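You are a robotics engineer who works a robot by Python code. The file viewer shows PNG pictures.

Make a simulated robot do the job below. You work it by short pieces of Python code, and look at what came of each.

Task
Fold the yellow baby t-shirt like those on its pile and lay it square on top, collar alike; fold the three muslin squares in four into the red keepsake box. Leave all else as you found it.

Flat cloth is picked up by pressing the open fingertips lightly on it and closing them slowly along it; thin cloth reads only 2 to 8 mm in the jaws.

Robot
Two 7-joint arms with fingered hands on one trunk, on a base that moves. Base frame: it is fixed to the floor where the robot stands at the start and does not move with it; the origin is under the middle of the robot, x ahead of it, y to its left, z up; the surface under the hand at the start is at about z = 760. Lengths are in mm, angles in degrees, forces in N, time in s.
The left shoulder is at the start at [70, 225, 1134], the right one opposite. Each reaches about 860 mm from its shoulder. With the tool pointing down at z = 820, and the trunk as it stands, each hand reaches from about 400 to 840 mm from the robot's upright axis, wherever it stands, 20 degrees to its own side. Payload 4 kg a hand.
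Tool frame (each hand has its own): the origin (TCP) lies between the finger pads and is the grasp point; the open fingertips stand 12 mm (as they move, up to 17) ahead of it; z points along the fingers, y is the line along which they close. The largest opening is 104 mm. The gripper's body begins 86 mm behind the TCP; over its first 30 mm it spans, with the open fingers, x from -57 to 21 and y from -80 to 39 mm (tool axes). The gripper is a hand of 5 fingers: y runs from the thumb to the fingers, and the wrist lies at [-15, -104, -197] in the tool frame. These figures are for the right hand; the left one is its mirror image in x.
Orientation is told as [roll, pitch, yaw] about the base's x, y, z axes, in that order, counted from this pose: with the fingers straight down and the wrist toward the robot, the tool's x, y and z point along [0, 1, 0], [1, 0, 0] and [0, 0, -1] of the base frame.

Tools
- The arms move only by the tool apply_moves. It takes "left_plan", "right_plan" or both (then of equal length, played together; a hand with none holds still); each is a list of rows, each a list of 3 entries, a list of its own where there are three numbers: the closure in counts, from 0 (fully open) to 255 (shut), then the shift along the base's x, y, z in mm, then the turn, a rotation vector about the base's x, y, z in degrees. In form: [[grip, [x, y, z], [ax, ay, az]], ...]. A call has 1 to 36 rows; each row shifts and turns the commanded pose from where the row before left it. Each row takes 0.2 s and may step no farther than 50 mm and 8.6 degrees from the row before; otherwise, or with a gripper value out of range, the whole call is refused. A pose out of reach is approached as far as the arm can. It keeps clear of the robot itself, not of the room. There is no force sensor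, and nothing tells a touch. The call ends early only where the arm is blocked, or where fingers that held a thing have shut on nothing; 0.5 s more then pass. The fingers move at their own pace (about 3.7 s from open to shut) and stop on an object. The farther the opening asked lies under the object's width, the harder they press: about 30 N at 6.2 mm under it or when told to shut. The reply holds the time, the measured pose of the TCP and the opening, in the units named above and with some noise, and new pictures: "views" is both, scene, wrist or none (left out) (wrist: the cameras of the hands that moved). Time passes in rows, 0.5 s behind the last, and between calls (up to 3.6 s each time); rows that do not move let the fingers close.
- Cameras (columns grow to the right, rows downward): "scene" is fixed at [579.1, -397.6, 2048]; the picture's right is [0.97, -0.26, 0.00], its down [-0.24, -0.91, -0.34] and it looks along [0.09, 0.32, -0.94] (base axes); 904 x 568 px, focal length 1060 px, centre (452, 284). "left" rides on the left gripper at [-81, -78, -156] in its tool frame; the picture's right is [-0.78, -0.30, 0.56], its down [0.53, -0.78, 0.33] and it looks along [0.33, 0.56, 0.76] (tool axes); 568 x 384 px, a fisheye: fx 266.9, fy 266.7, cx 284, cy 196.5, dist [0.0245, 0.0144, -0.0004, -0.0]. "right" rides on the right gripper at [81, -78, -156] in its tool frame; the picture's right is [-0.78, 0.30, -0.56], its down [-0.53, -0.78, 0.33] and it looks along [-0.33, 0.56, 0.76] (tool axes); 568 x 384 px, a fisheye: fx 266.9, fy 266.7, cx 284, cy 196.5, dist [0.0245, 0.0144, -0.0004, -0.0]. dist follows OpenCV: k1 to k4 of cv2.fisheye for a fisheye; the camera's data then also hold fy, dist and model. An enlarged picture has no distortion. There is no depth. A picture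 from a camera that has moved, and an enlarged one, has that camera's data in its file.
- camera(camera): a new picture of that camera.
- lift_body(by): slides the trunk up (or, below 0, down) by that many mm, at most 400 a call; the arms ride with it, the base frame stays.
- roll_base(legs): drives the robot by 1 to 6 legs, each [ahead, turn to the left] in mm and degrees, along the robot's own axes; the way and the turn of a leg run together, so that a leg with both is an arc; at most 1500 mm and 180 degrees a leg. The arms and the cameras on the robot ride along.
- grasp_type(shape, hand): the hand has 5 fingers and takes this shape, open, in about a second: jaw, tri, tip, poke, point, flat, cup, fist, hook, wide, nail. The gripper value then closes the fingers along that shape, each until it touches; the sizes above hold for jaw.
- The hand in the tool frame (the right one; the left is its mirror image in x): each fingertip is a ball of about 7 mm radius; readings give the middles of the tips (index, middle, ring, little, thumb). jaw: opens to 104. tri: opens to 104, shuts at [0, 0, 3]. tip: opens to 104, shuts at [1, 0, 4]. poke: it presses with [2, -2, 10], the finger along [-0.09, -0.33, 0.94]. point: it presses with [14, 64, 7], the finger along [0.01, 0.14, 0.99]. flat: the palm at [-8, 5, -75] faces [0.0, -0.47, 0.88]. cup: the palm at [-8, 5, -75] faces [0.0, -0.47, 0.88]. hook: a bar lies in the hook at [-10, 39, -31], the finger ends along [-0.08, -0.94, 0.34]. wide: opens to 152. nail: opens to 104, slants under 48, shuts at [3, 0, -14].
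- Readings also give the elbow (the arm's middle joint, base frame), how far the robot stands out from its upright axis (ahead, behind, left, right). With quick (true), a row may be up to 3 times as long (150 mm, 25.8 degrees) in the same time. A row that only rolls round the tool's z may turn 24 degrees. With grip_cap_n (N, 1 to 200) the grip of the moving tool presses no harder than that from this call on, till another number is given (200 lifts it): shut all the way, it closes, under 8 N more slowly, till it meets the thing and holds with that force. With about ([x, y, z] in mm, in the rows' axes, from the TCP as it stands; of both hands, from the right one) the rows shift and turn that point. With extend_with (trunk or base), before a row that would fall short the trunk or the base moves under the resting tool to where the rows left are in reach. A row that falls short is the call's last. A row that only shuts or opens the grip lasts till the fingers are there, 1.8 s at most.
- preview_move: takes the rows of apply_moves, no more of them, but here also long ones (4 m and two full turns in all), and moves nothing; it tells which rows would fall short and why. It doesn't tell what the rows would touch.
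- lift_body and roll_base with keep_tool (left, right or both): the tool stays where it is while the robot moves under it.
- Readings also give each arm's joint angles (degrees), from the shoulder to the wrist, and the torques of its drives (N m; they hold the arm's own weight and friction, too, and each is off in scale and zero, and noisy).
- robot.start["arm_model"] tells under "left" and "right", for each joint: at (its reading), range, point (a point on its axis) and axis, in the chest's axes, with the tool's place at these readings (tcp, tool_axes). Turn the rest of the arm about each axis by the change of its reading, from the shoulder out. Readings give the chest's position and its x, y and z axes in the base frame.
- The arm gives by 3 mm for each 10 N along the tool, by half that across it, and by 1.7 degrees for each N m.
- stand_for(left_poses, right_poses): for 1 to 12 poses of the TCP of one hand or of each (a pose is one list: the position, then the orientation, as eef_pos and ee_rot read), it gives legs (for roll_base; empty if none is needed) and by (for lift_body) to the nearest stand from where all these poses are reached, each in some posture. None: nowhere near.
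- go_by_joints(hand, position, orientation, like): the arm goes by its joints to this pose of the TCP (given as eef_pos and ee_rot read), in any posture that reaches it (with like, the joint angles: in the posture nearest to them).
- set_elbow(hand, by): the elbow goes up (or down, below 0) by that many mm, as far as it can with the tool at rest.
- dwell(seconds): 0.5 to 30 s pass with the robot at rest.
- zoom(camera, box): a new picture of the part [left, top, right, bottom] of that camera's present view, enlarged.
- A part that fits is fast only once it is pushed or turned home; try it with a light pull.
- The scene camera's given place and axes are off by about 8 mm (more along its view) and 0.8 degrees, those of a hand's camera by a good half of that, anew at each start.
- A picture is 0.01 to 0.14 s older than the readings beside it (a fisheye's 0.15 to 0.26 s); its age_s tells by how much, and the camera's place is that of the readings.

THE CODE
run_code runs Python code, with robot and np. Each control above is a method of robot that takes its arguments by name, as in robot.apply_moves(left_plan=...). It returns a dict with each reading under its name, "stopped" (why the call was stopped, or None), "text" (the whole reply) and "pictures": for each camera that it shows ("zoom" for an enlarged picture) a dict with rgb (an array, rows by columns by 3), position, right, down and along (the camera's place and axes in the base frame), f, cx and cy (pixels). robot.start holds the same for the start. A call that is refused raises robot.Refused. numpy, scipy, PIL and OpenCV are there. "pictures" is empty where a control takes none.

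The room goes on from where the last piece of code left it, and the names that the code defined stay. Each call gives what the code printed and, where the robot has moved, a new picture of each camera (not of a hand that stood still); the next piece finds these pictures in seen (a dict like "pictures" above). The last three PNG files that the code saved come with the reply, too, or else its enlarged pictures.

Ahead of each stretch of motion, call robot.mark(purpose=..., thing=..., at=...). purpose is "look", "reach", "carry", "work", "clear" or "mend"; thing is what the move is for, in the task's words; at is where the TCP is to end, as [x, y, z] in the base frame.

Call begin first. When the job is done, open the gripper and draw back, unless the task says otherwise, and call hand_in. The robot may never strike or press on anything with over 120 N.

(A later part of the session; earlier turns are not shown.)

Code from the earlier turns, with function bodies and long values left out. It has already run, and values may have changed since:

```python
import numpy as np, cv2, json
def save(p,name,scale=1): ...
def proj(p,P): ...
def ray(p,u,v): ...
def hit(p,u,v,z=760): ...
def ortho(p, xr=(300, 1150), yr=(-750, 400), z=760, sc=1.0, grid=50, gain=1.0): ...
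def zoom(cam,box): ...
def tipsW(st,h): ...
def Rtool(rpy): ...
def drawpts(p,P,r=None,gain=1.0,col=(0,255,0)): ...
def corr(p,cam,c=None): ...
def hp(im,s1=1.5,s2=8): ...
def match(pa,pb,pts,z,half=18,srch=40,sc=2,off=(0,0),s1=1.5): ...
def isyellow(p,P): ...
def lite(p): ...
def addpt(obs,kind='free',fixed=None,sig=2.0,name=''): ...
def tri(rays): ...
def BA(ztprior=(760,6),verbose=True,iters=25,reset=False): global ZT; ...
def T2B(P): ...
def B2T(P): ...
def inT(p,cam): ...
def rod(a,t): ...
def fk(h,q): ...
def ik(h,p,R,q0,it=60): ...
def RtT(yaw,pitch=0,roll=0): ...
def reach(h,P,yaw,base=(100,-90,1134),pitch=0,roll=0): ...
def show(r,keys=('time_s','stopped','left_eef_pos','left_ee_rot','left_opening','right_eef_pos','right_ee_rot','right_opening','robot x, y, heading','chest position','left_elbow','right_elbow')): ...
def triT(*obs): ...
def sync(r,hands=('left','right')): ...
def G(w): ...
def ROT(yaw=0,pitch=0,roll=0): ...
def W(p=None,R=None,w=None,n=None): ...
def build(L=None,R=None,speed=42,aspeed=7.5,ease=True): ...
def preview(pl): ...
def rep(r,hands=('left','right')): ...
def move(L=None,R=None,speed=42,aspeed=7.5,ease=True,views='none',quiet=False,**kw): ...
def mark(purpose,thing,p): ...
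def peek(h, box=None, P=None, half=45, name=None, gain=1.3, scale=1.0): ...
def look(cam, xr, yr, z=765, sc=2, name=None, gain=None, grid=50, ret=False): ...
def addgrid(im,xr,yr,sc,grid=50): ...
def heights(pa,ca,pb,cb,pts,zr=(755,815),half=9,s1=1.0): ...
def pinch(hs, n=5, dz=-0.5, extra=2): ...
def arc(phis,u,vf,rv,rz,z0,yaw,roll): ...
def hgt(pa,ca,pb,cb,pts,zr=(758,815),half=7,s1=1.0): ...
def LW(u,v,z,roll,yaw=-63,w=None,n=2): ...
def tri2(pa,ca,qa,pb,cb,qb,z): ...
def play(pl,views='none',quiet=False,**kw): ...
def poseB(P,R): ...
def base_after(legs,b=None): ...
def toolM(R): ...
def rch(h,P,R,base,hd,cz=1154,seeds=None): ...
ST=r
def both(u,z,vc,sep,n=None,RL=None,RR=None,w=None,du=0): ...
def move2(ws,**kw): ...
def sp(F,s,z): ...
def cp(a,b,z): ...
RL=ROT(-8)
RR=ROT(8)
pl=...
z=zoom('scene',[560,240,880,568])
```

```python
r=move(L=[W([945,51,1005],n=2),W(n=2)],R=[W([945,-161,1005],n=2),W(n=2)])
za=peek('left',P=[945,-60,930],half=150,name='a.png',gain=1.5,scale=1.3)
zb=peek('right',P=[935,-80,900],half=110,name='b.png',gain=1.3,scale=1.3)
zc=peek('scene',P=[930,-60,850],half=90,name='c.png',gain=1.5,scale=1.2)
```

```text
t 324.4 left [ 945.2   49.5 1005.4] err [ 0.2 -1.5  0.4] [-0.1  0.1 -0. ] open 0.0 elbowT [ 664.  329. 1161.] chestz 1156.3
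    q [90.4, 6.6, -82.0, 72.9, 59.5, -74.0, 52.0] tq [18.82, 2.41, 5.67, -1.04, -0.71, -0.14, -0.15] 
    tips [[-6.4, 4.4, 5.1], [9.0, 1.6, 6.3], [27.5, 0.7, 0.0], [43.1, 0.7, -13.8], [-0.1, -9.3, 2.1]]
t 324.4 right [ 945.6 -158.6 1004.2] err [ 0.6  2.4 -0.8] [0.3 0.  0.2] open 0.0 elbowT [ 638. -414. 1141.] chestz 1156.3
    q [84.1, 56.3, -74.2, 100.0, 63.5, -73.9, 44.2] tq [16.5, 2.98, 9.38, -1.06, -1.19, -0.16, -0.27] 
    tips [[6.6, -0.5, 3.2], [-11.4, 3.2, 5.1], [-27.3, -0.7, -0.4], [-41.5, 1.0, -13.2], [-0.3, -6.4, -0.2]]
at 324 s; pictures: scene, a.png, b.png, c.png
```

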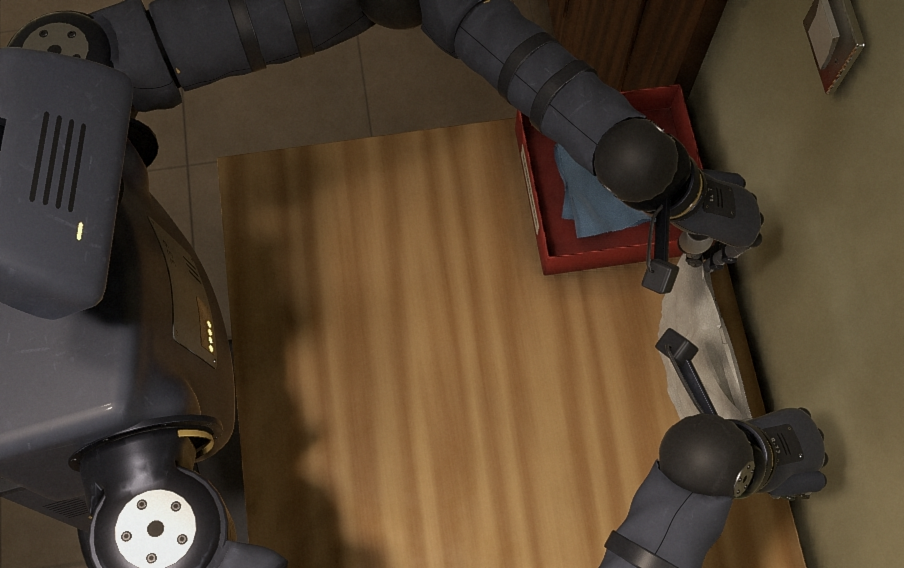

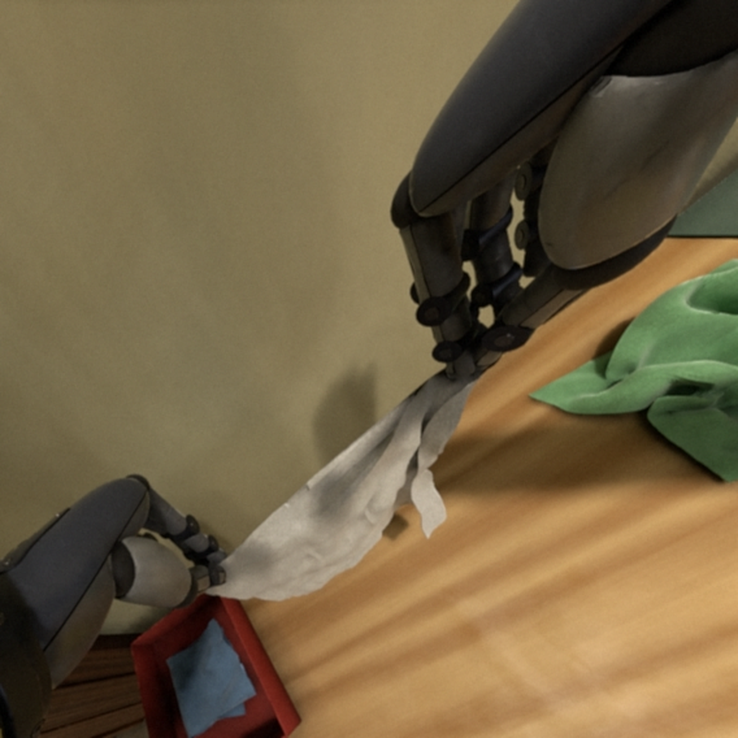

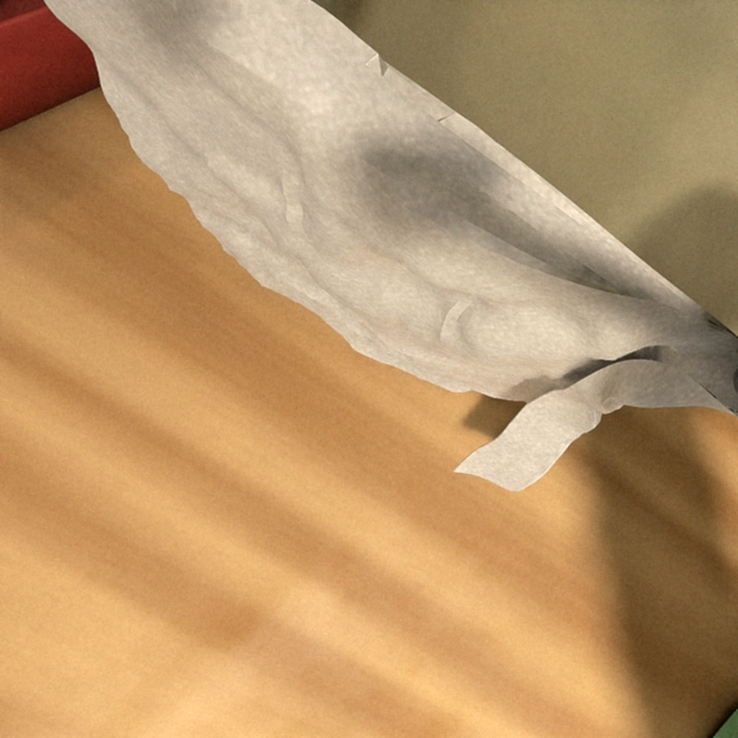

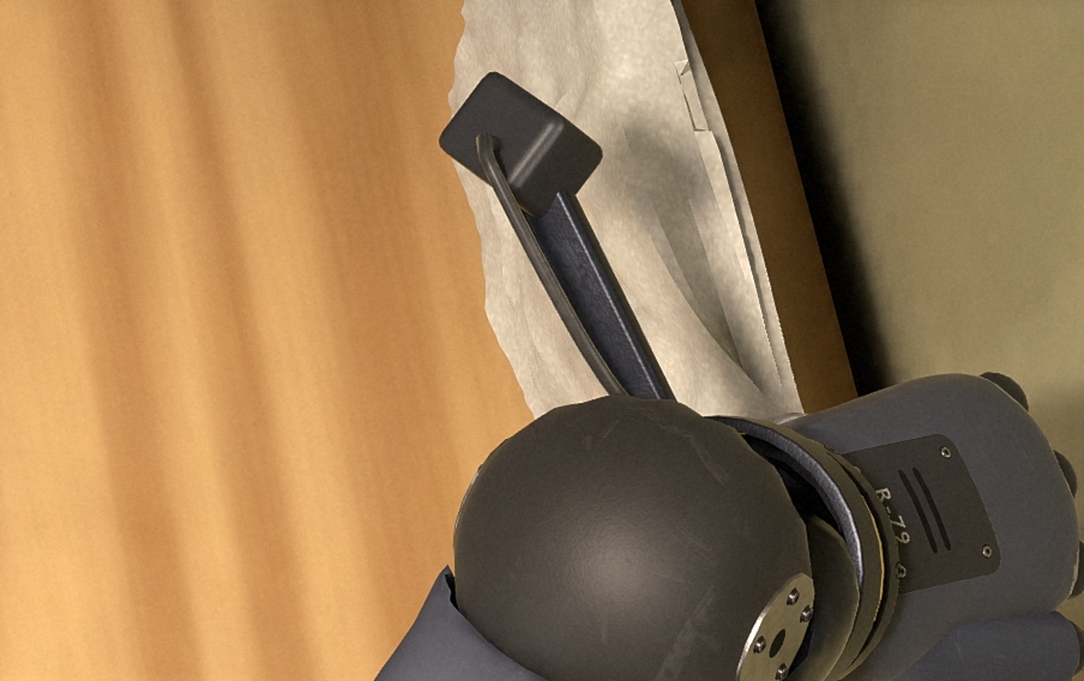

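```python
ps=robot.camera(camera='scene')['pictures']['scene']
save(np.clip(ps['rgb']*1.3,0,255),'s.png',1.5)
pl_=robot.camera(camera='left')['pictures']['left']; pr_=robot.camera(camera='right')['pictures']['right']
save(np.clip(pl_['rgb']*1.4,0,255),'l.png',2); save(pr_['rgb'],'r.png',2)
print(ST['text'])
```

```text
time_s: 324.4
left_eef_pos: [944.6, -60.3, 1005.4]
left_ee_rot: [-0.1, 0.1, -14.7]
left_opening: 0.0
left_shape: jaw
left_fingertips: [[-6.4, 4.4, 5.1], [9.0, 1.6, 6.3], [27.5, 0.7, 0.0], [43.1, 0.7, -13.8], [-0.1, -9.3, 2.1]]
left_joint angles: [90.4, 6.6, -82.0, 72.9, 59.5, -74.0, 52.0]
left_joint torques: [18.82, 2.41, 5.67, -1.04, -0.71, -0.14, -0.15]
left_elbow: [698.0, 250.0, 1161.0]
right_eef_pos: [920.9, -267.0, 1004.2]
right_ee_rot: [0.3, 0.0, 1.6]
right_opening: 0.0
right_shape: jaw
right_fingertips: [[6.6, -0.5, 3.2], [-11.4, 3.2, 5.1], [-27.3, -0.7, -0.4], [-41.5, 1.0, -13.2], [-0.3, -6.4, -0.2]]
right_joint angles: [84.1, 56.3, -74.2, 100.0, 63.5, -73.9, 44.2]
right_joint torques: [16.5, 2.98, 9.38, -1.06, -1.19, -0.16, -0.27]
right_elbow: [586.0, -485.0, 1141.0]
left joints allow a turn about the tool's z of: [80.0, -70.0]
right joints allow a turn about the tool's z of: [150.0, -130.0]
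trunk travel left (down, up): [-649.0, 291.0]
robot x, y, heading: [307.6, -2.7, 1.6]
stands out: [680.0, 270.0, 310.0, 560.0]
chest position: [304.8, -4.0, 1156.3]
chest axes: [[0.9996, 0.027, -0.0002], [-0.027, 0.9996, 0.0002], [0.0002, -0.0002, 1.0]]
at 324 s; pictures: s.png, l.png, r.png
```

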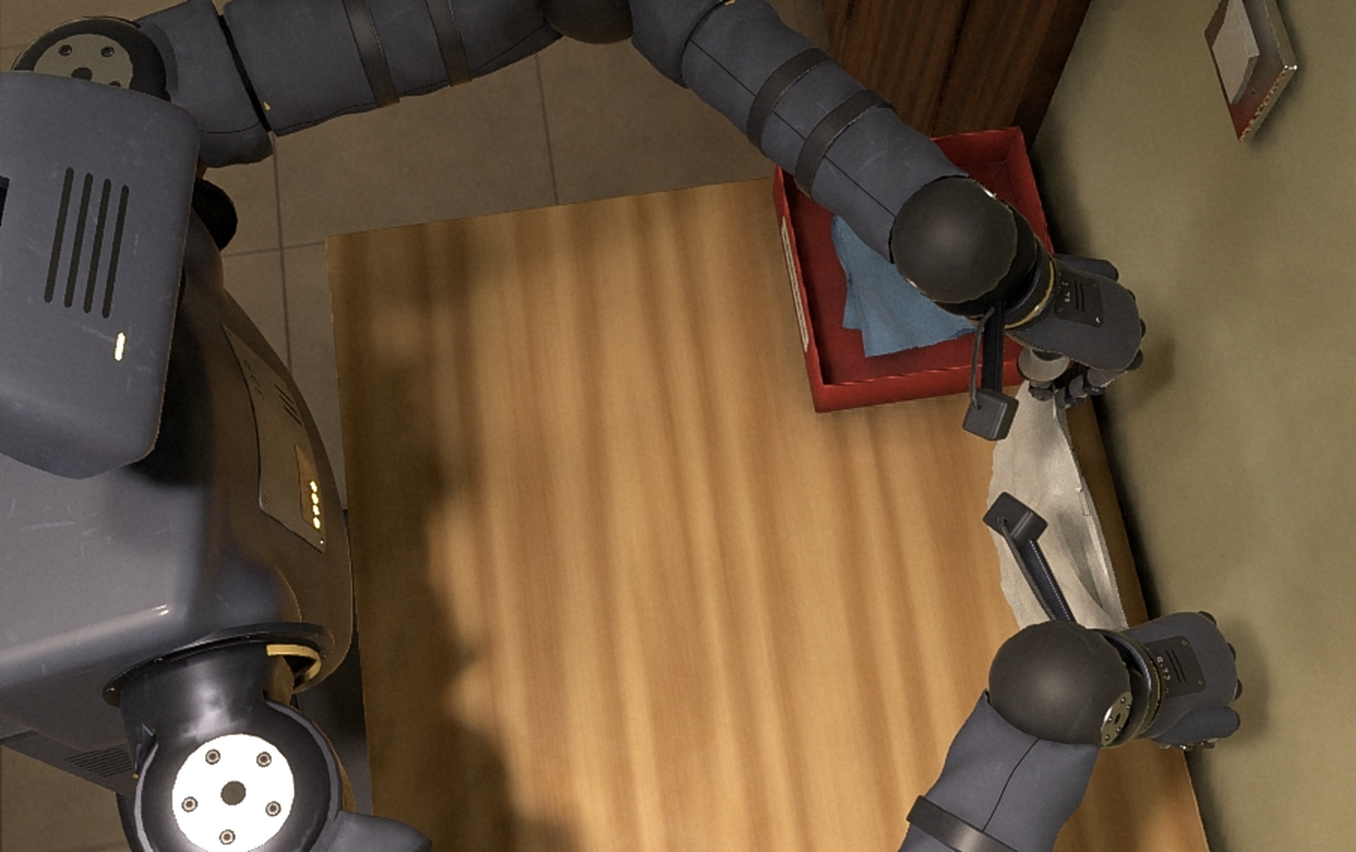

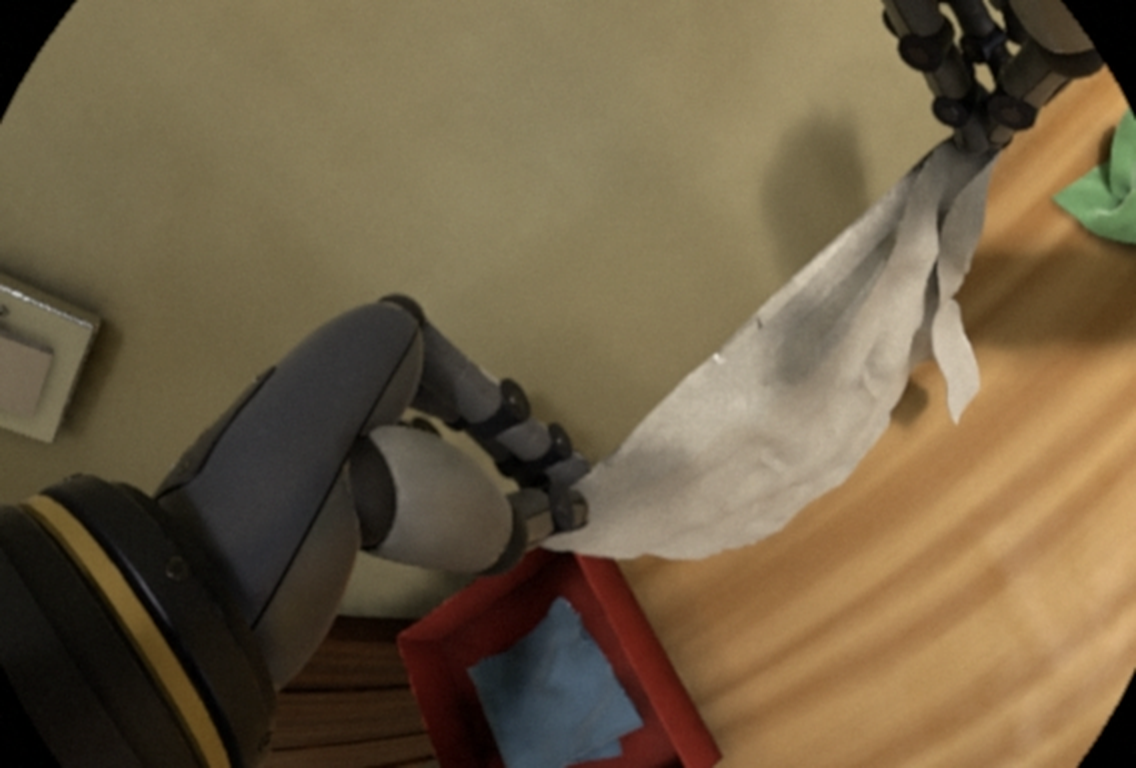

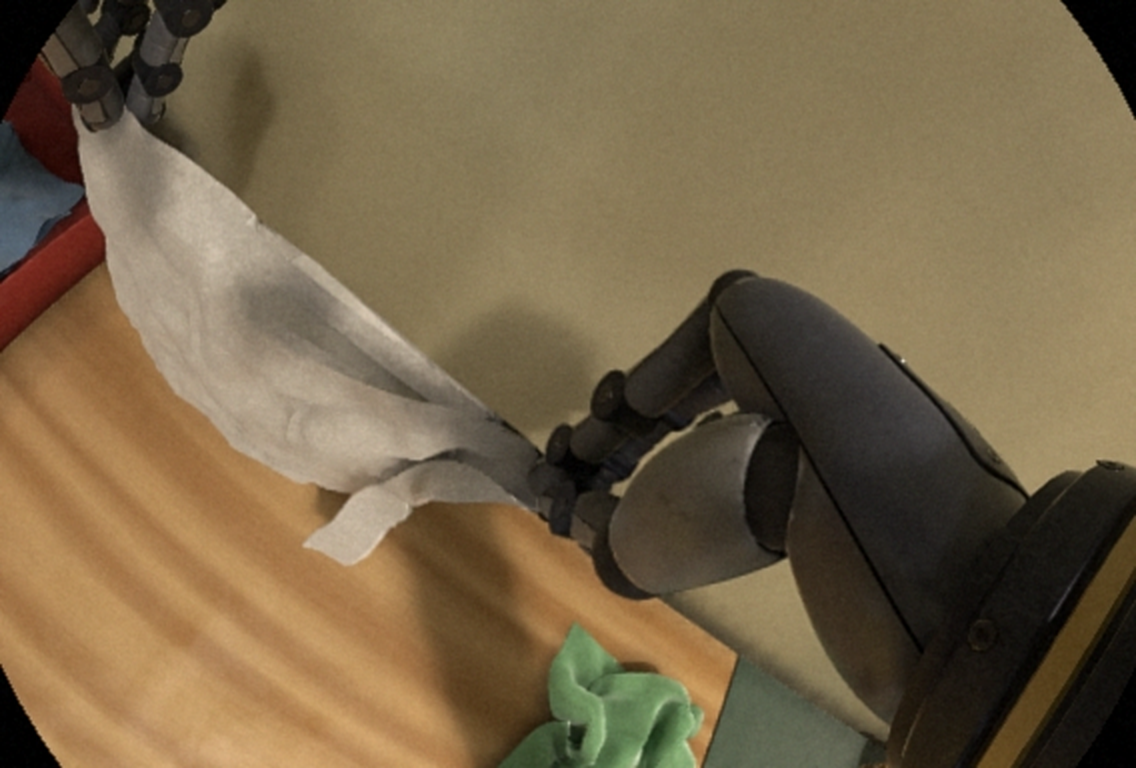

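```python
zl=zoom('left',[390,50,540,230]); save(np.clip(zl['rgb']*1.5,0,255),'l.png',1.6)
zr=zoom('right',[100,170,290,300]); save(np.clip(zr['rgb']*1.1,0,255),'r.png',1.6)
print(zl['rgb'].shape,zr['rgb'].shape)
print(triT(('left',pl_,(477,211)),('right',pr_,(152,273))))
```

```text
(568, 568, 3) (568, 568, 3)
(array([ 902.9, -109.5,  836.7]), array([0.7, 0.7]))
at 324 s; pictures: l.png, r.png
```

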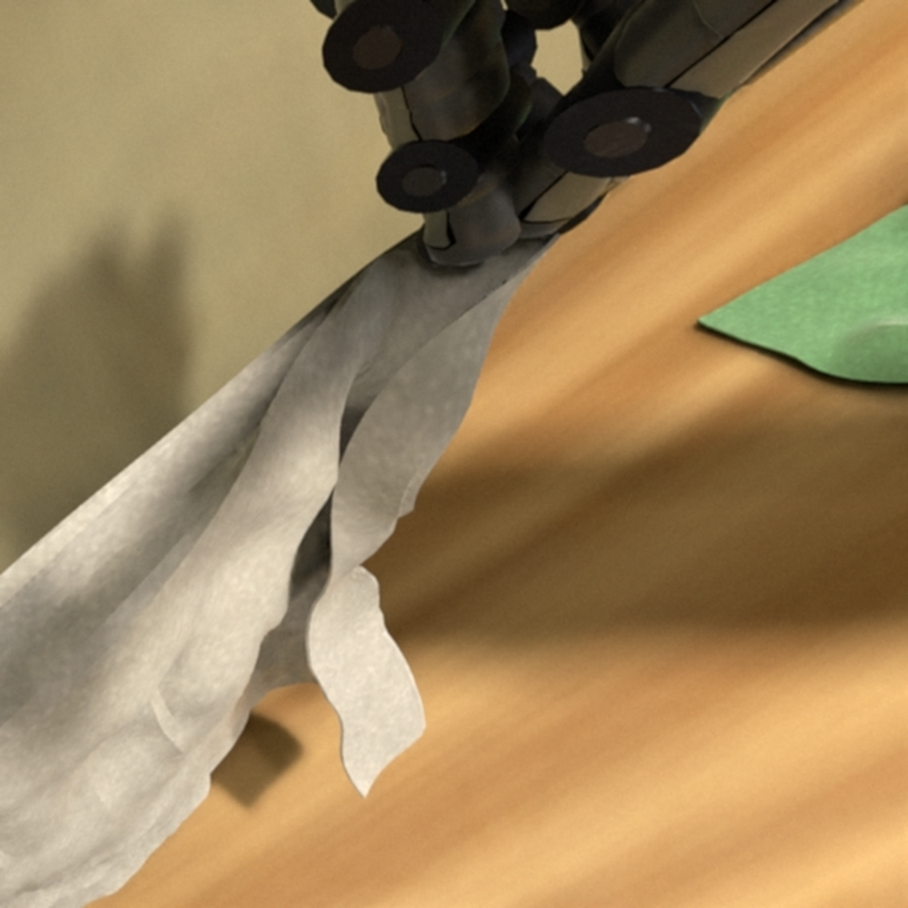

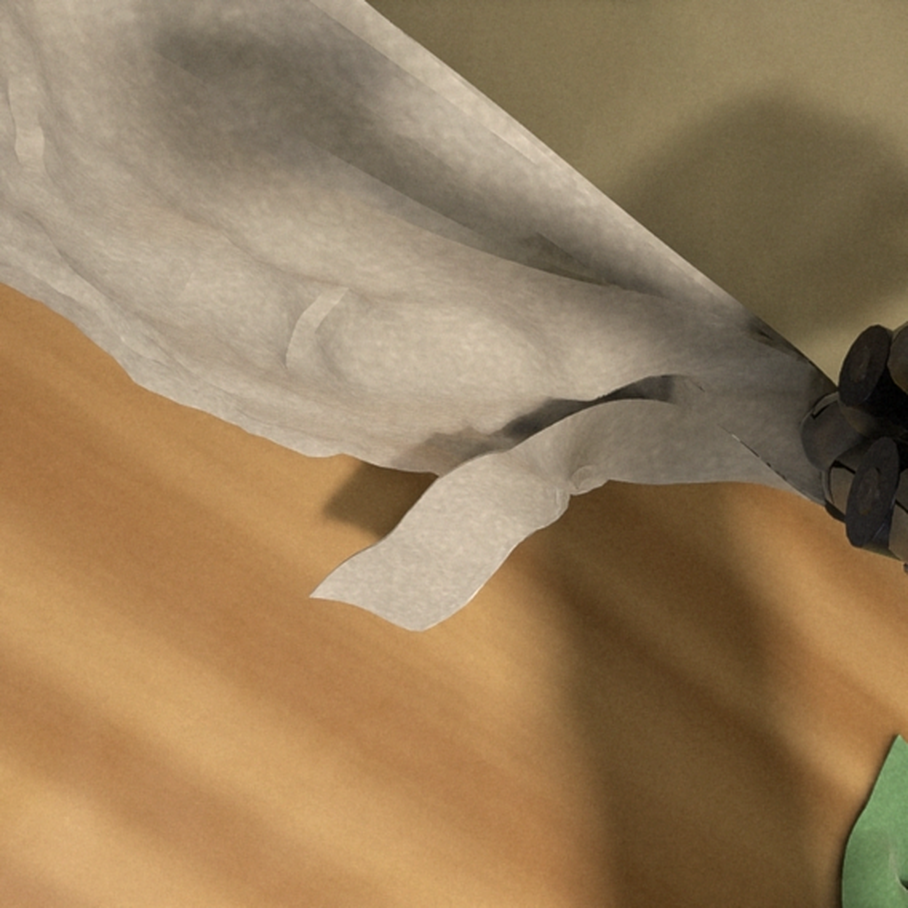

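```python
pl=build(*zip(*[both(900,1008,-55,204),both(700,1005,-40,203)]))
preview(pl)
for u in (660,680,700):
    print(u,rch('left',(u,62,1005),(-8,),(306,33),8.3),rch('right',(u,-142,1005),(8,),(306,33),8.3))
```

```text
right hand would fall short: row 5, 6 (row 5: joint 4 at its end (1 is at the shoulder); short by 12.0 mm and 0.0 degrees; the last pose is in reach with the trunk moved by -100.0 mm; with extend_with the robot looks for a place from which the rows are in reach)
left fingertips at the last pose, as now bent (base frame): [[705.0, -27.0, 1000.0], [707.0, -12.0, 1000.0], [710.0, 7.0, 1005.0], [715.0, 21.0, 1018.0], [694.0, -18.0, 1002.0]]
right fingertips at the last pose, as now bent (base frame): [[678.0, -215.0, 1001.0], [683.0, -232.0, 999.0], [679.0, -249.0, 1004.0], [682.0, -263.0, 1017.0], [674.0, -221.0, 1004.0]]
660 (0.0, 282) (55.5, 159)
680 (0.0, 298) (42.8, 178)
700 (0.0, 314) (30.0, 198)
at 324 s; pictures: scene
```

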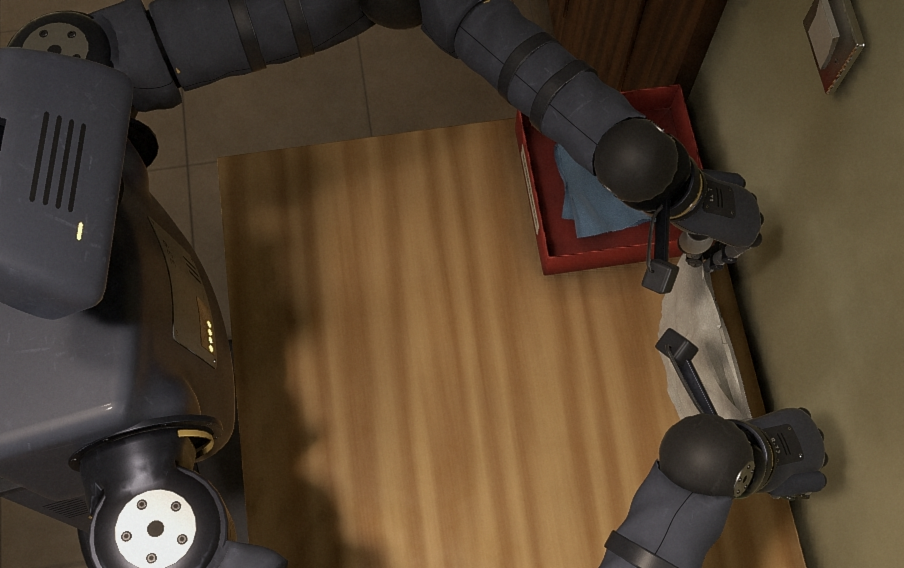

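```python
for u,vc,pit in [(700,60,0),(680,80,0),(680,60,8),(660,80,8),(660,60,14),(640,80,14)]:
    print(u,vc,pit,rch('left',(u,vc+102,1000),(-8,pit),(306,33),8.3),rch('right',(u,vc-102,1000),(8,pit),(306,33),8.3))
pl=build(*zip(*[both(880,1006,-40,204),both(760,1004,20,203),both(670,1000,70,203,RL=(-8,8),RR=(8,8))]))
preview(pl)
```

```text
700 60 0 (0.0, 271) (12.3, 224)
680 80 0 (0.0, 246) (16.2, 218)
680 60 8 (0.0, 282) (4.4, 236)
660 80 8 (0.0, 258) (8.3, 230)
660 60 14 (0.0, 286) (1.1, 240)
640 80 14 (0.0, 262) (4.8, 235)
every row is in reach
left fingertips at the last pose, as now bent (base frame): [[688.0, 86.0, 995.0], [689.0, 101.0, 995.0], [693.0, 120.0, 1001.0], [699.0, 134.0, 1013.0], [677.0, 95.0, 999.0]]
right fingertips at the last pose, as now bent (base frame): [[661.0, -102.0, 997.0], [665.0, -119.0, 994.0], [662.0, -136.0, 1000.0], [667.0, -150.0, 1012.0], [657.0, -108.0, 1000.0]]
at 324 s; pictures: scene
```

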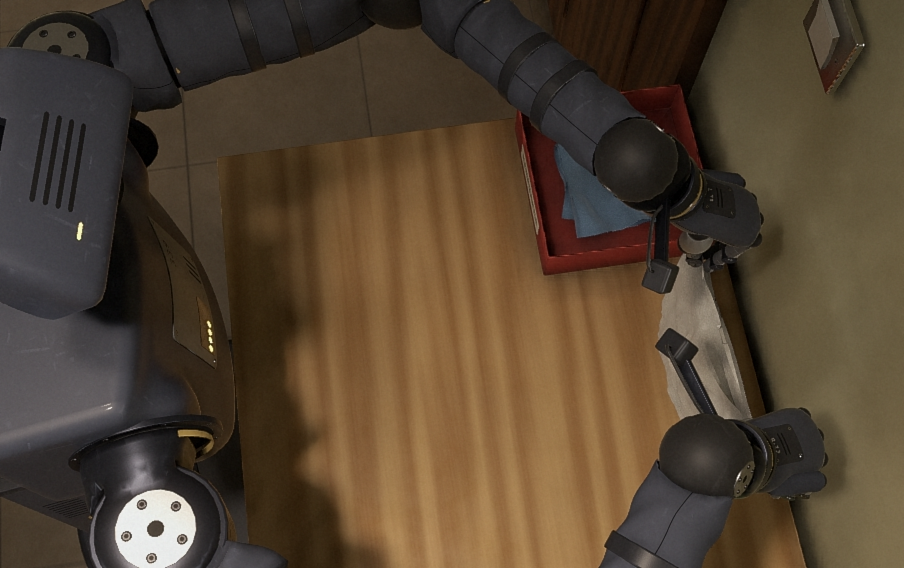

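```python
mark('work','white muslin square',(670,171,1000))
r=move2([both(900,1006,-50,204),both(770,1004,0,203),both(672,1000,65,203,RL=(-8,8),RR=(8,8)),(W(n=1),W(n=1))])
```

```text
t 327.0 left [ 672.3  166.8 1000.6] err [0.3 0.3 0.6] [ 0.1 -0.2  0. ] open 0.0 elbowT [ 574.  497. 1160.] chestz 1151.5
    q [91.0, 40.0, -77.2, 136.5, 71.4, -93.4, 78.1] tq [12.21, -0.38, 4.88, -1.58, -0.46, -0.14, 0.11] 
    tips [[-6.4, 4.4, 5.1], [11.0, 2.2, 5.2], [27.5, 0.7, 0.0], [43.1, 0.7, -13.8], [1.5, -7.6, 2.9]]
t 327.0 right [673.6 -34.  998.9] err [ 1.6  2.5 -1.1] [-0.2  0.1 -0.1] open 0.0 elbowT [ 685. -355. 1169.] chestz 1151.5
    q [93.0, 43.3, -77.8, 143.6, 73.9, -101.6, 96.9] tq [11.85, 0.29, 6.42, -1.61, -0.52, -0.35, -0.18] 
    tips [[6.6, -0.5, 3.2], [-11.4, 3.2, 5.1], [-27.3, -0.7, -0.4], [-41.5, 1.0, -13.2], [-0.7, -6.9, -0.2]]
at 327 s; pictures: scene, right, left
```

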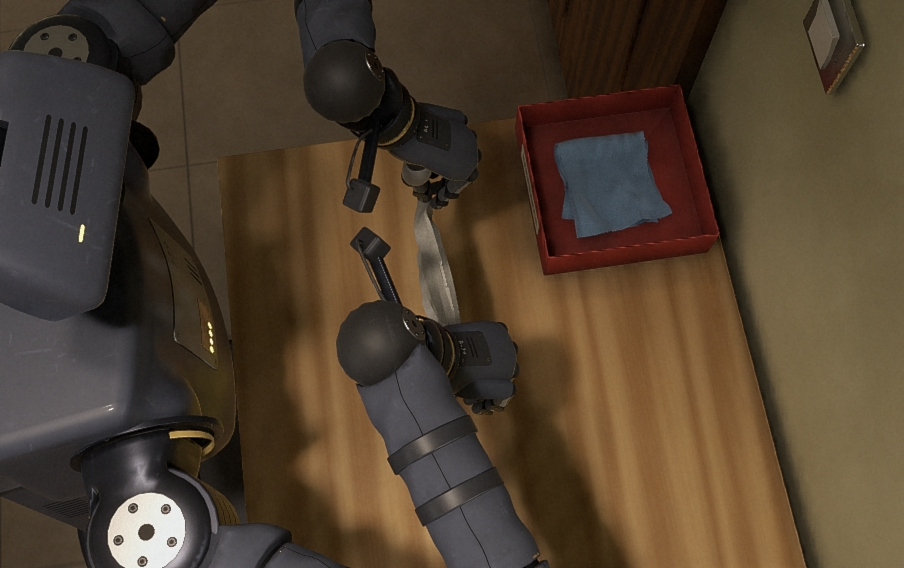

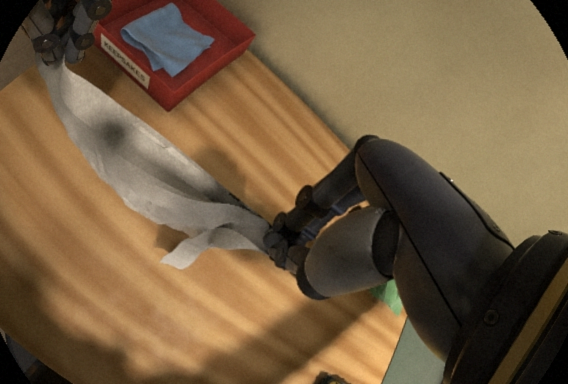

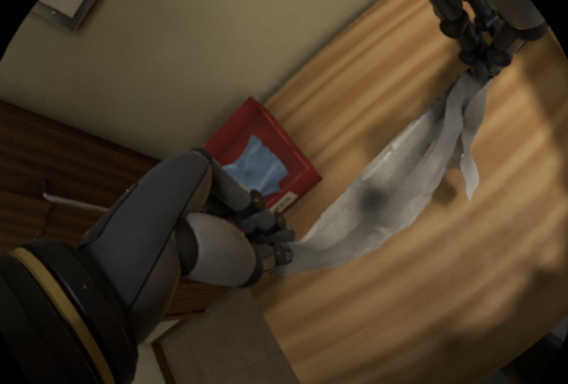

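```python
z1=peek('scene',P=(675,80,900),half=75,name='s.png',gain=1.5,scale=1.4)
zl=zoom('left',[270,60,510,300]); save(np.clip(zl['rgb']*1.6,0,255),'l.png',1.6)
zr=zoom('right',[30,40,290,300]); save(np.clip(zr['rgb']*1.2,0,255),'r.png',1.6)
```

```text
at 329 s; pictures: s.png, l.png, r.png
```

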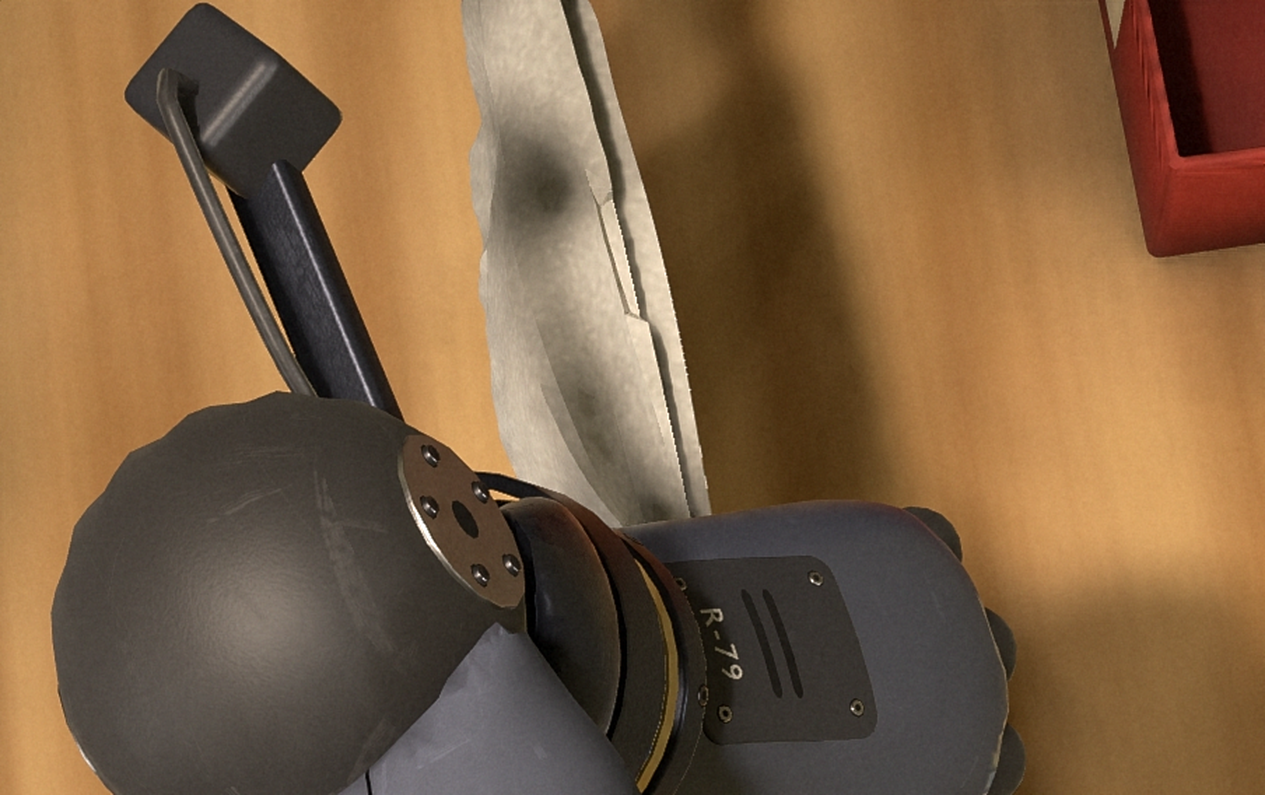

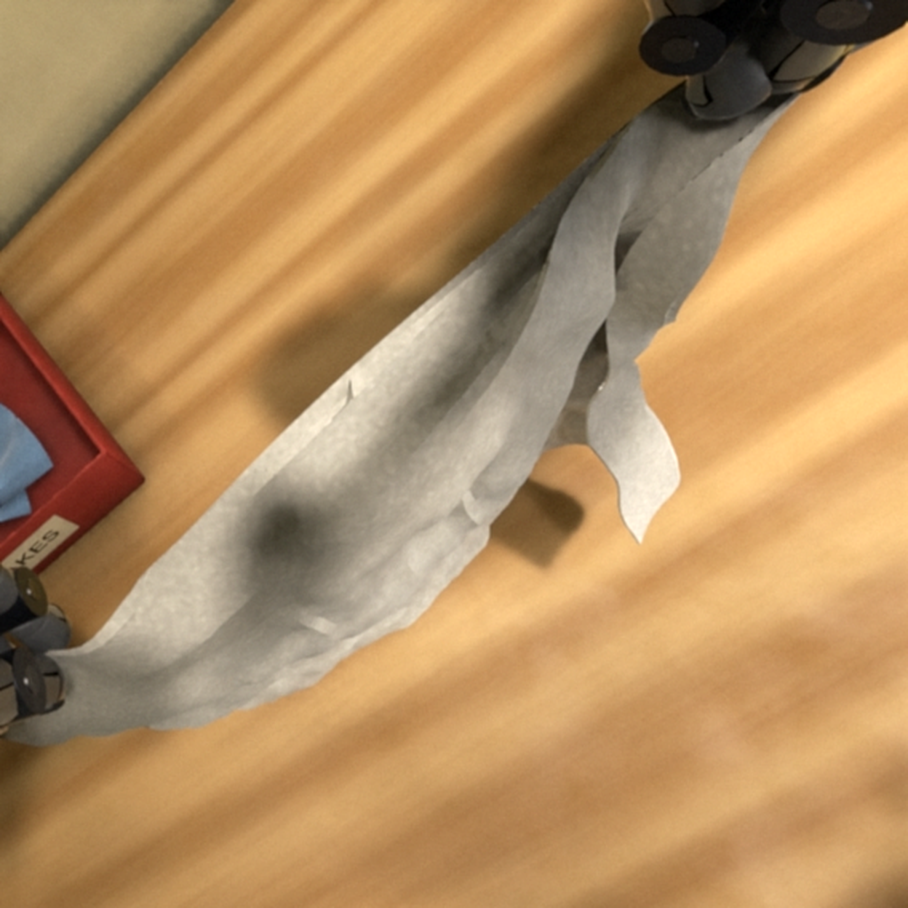

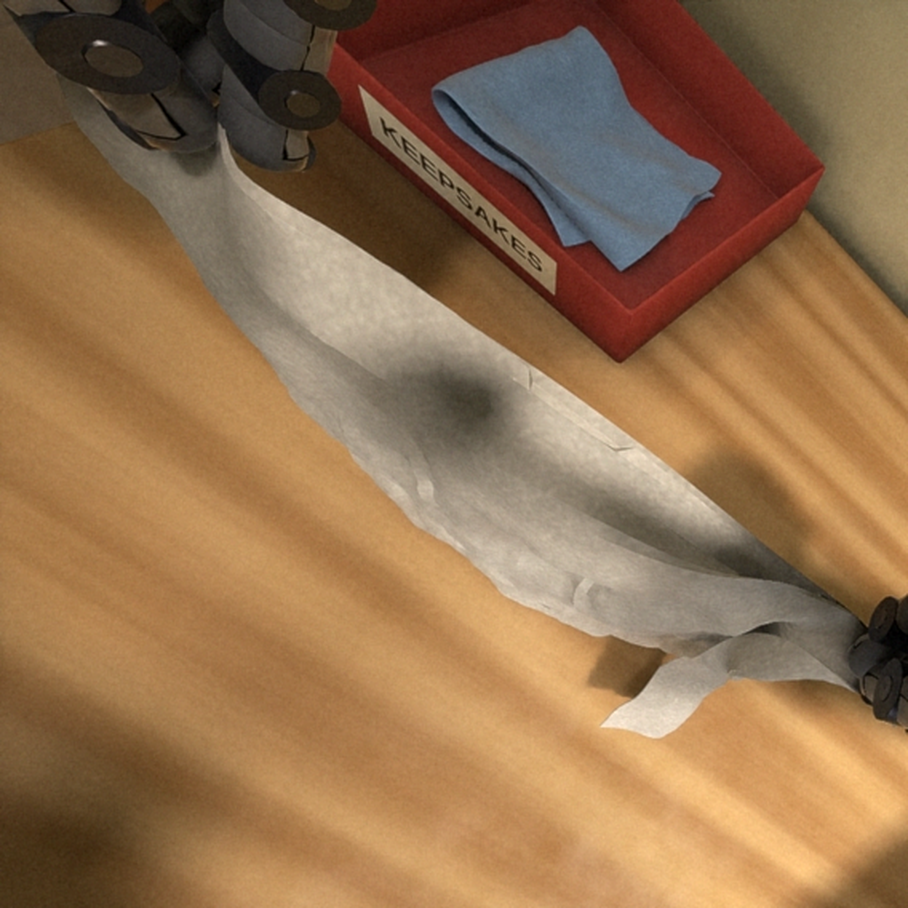

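```python
mark('work','white muslin square',(830,62,850))
r=move2([both(690,970,50,203,RL=(-8,6),RR=(8,6)),both(735,940,15,203,RL=(-8,3),RR=(8,3)),both(785,900,-20,203,RL=(-8,0),RR=(8,0)),both(835,855,-40,203),(W(n=1),W(n=1))],speed=36)
look('left',(620,920),(-220,130),765,2.5,'l.png'); look('right',(620,920),(-220,130),765,2.5,'r.png')
```

```text
t 329.6 left [680.6 159.8 984.1] err [-154.4   98.3  129.1] [1.1 6.8 0. ] open 0.0 elbowT [ 580.  491. 1150.] chestz 1151.5
    q [88.9, 38.7, -79.4, 135.9, 66.7, -92.3, 78.7] tq [12.75, 0.09, 5.28, -0.62, -0.43, 0.17, 0.16] 
    tips [[-6.4, 4.4, 5.1], [11.0, 2.2, 5.2], [27.5, 0.7, 0.0], [43.1, 0.7, -13.8], [1.5, -7.6, 2.9]]
t 329.6 right [678.6 -37.3 990.7] err [-156.4  104.2  135.7] [-1.4  8.  -0.1] open 0.0 elbowT [ 681. -361. 1163.] chestz 1151.5
    q [91.7, 44.5, -78.8, 143.5, 71.8, -100.6, 95.6] tq [12.44, -0.32, 7.14, -1.42, -0.61, -0.24, -0.15] 
    tips [[6.6, -0.5, 3.2], [-11.4, 3.2, 5.1], [-27.3, -0.7, -0.4], [-41.5, 1.0, -13.2], [-0.7, -6.9, -0.2]]
SHORT: ['right hand out of reach, approached as far as the arm can: row 1 (row 1: joint 4 at its end (1 is at the shoulder); short by 10.0 mm and 1.0 degrees)']
at 330 s; pictures: scene, right, left, l.png, r.png
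```

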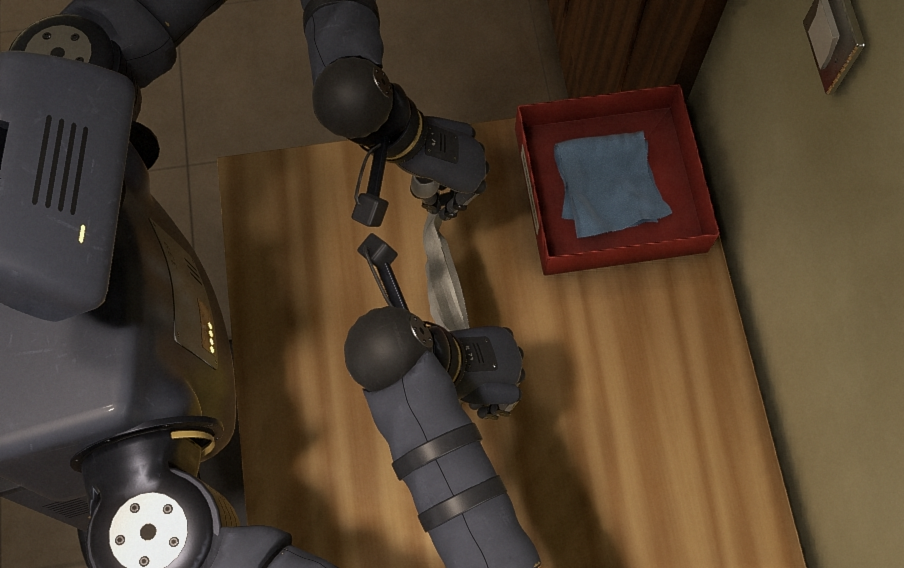

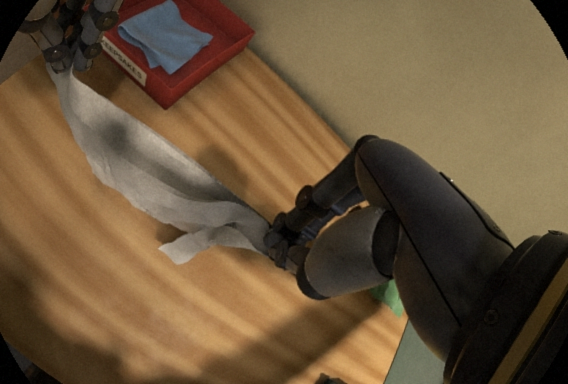

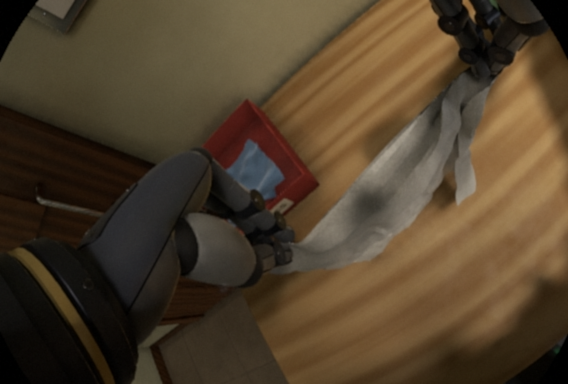

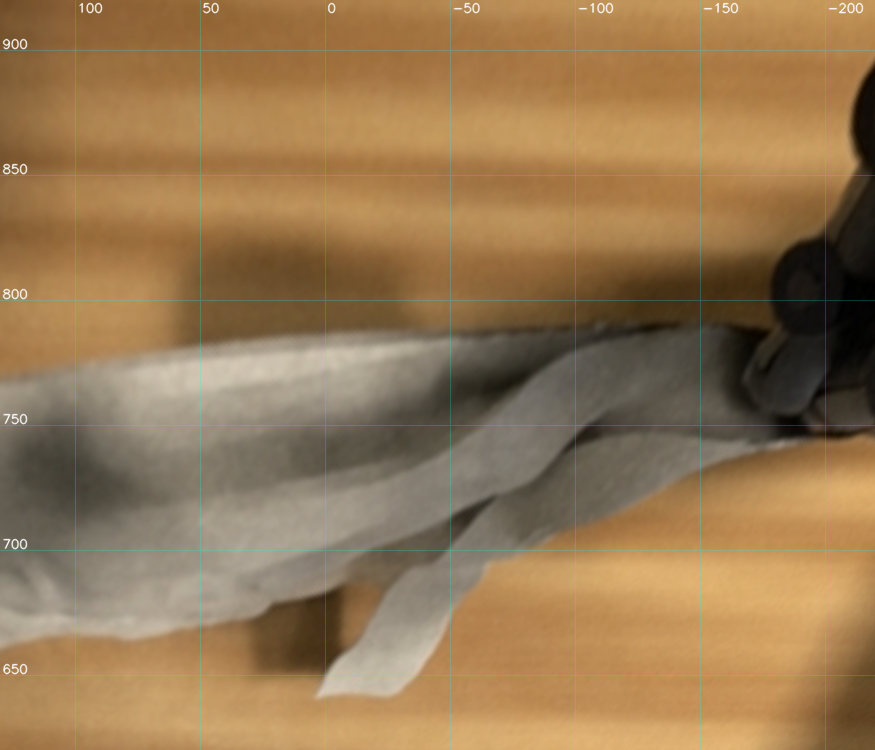

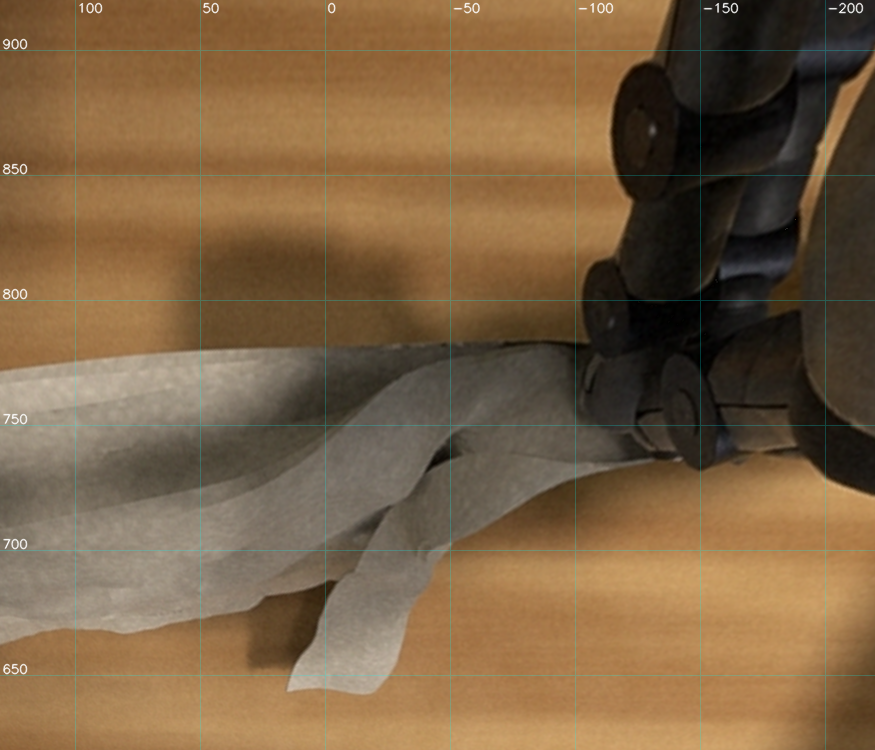

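```python
ws=[both(715,962,48,203,RL=(-8,8),RR=(8,8)),both(750,930,15,203,RL=(-8,6),RR=(8,6)),both(795,892,-20,203,RL=(-8,3),RR=(8,3)),both(840,852,-40,203,RL=(-8,0),RR=(8,0)),(W(n=1),W(n=1))]
pl=build(*zip(*ws),speed=36)
t=robot.preview_move(**{h+'_plan':v['rows'] for h,v in pl.items()})['text']; print(t[:200])
if t.startswith('every'):
    r=play(pl)
    look('left',(620,920),(-220,130),765,2.5,'l.png'); look('right',(620,920),(-220,130),765,2.5,'r.png')
```

```text
every row is in reach
left fingertips at the last pose, as now bent (base frame): [[844.0, -43.0, 847.0], [846.0, -26.0, 847.0], [849.0, -10.0, 852.0], [853.0, 5.0, 865.0], [834.0, -34.0, 849.0]]
righ
t 332.3 left [840.3  60.9 851.3] err [ 0.3 -0.6 -0.7] [ 0.2 -0.  -0. ] open 0.0 elbowT [ 639.  383. 1076.] chestz 1154.4
    q [76.1, 16.6, -92.4, 98.7, 40.4, -72.9, 73.4] tq [16.75, 0.45, 6.32, 1.14, -0.57, -0.18, 0.04] 
    tips [[-6.4, 4.4, 5.1], [10.9, 0.7, 4.3], [27.5, 0.7, 0.0], [43.1, 0.7, -13.8], [1.5, -7.6, 2.9]]
t 332.3 right [ 840.3 -141.9  851.6] err [ 0.3 -0.4 -0.4] [ 0.3 -0.1  0.2] open 0.0 elbowT [ 597. -444. 1103.] chestz 1154.4
    q [71.2, 64.0, -88.7, 121.0, 40.2, -63.7, 69.1] tq [12.46, 3.06, 8.33, 0.44, -1.0, -0.26, -0.21] 
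    tips [[6.6, -0.5, 3.2], [-11.4, 3.2, 5.1], [-27.3, -0.7, -0.4], [-41.5, 1.0, -13.2], [-0.7, -6.9, -0.2]]
at 332 s; pictures: scene, right, left, l.png, r.png
```

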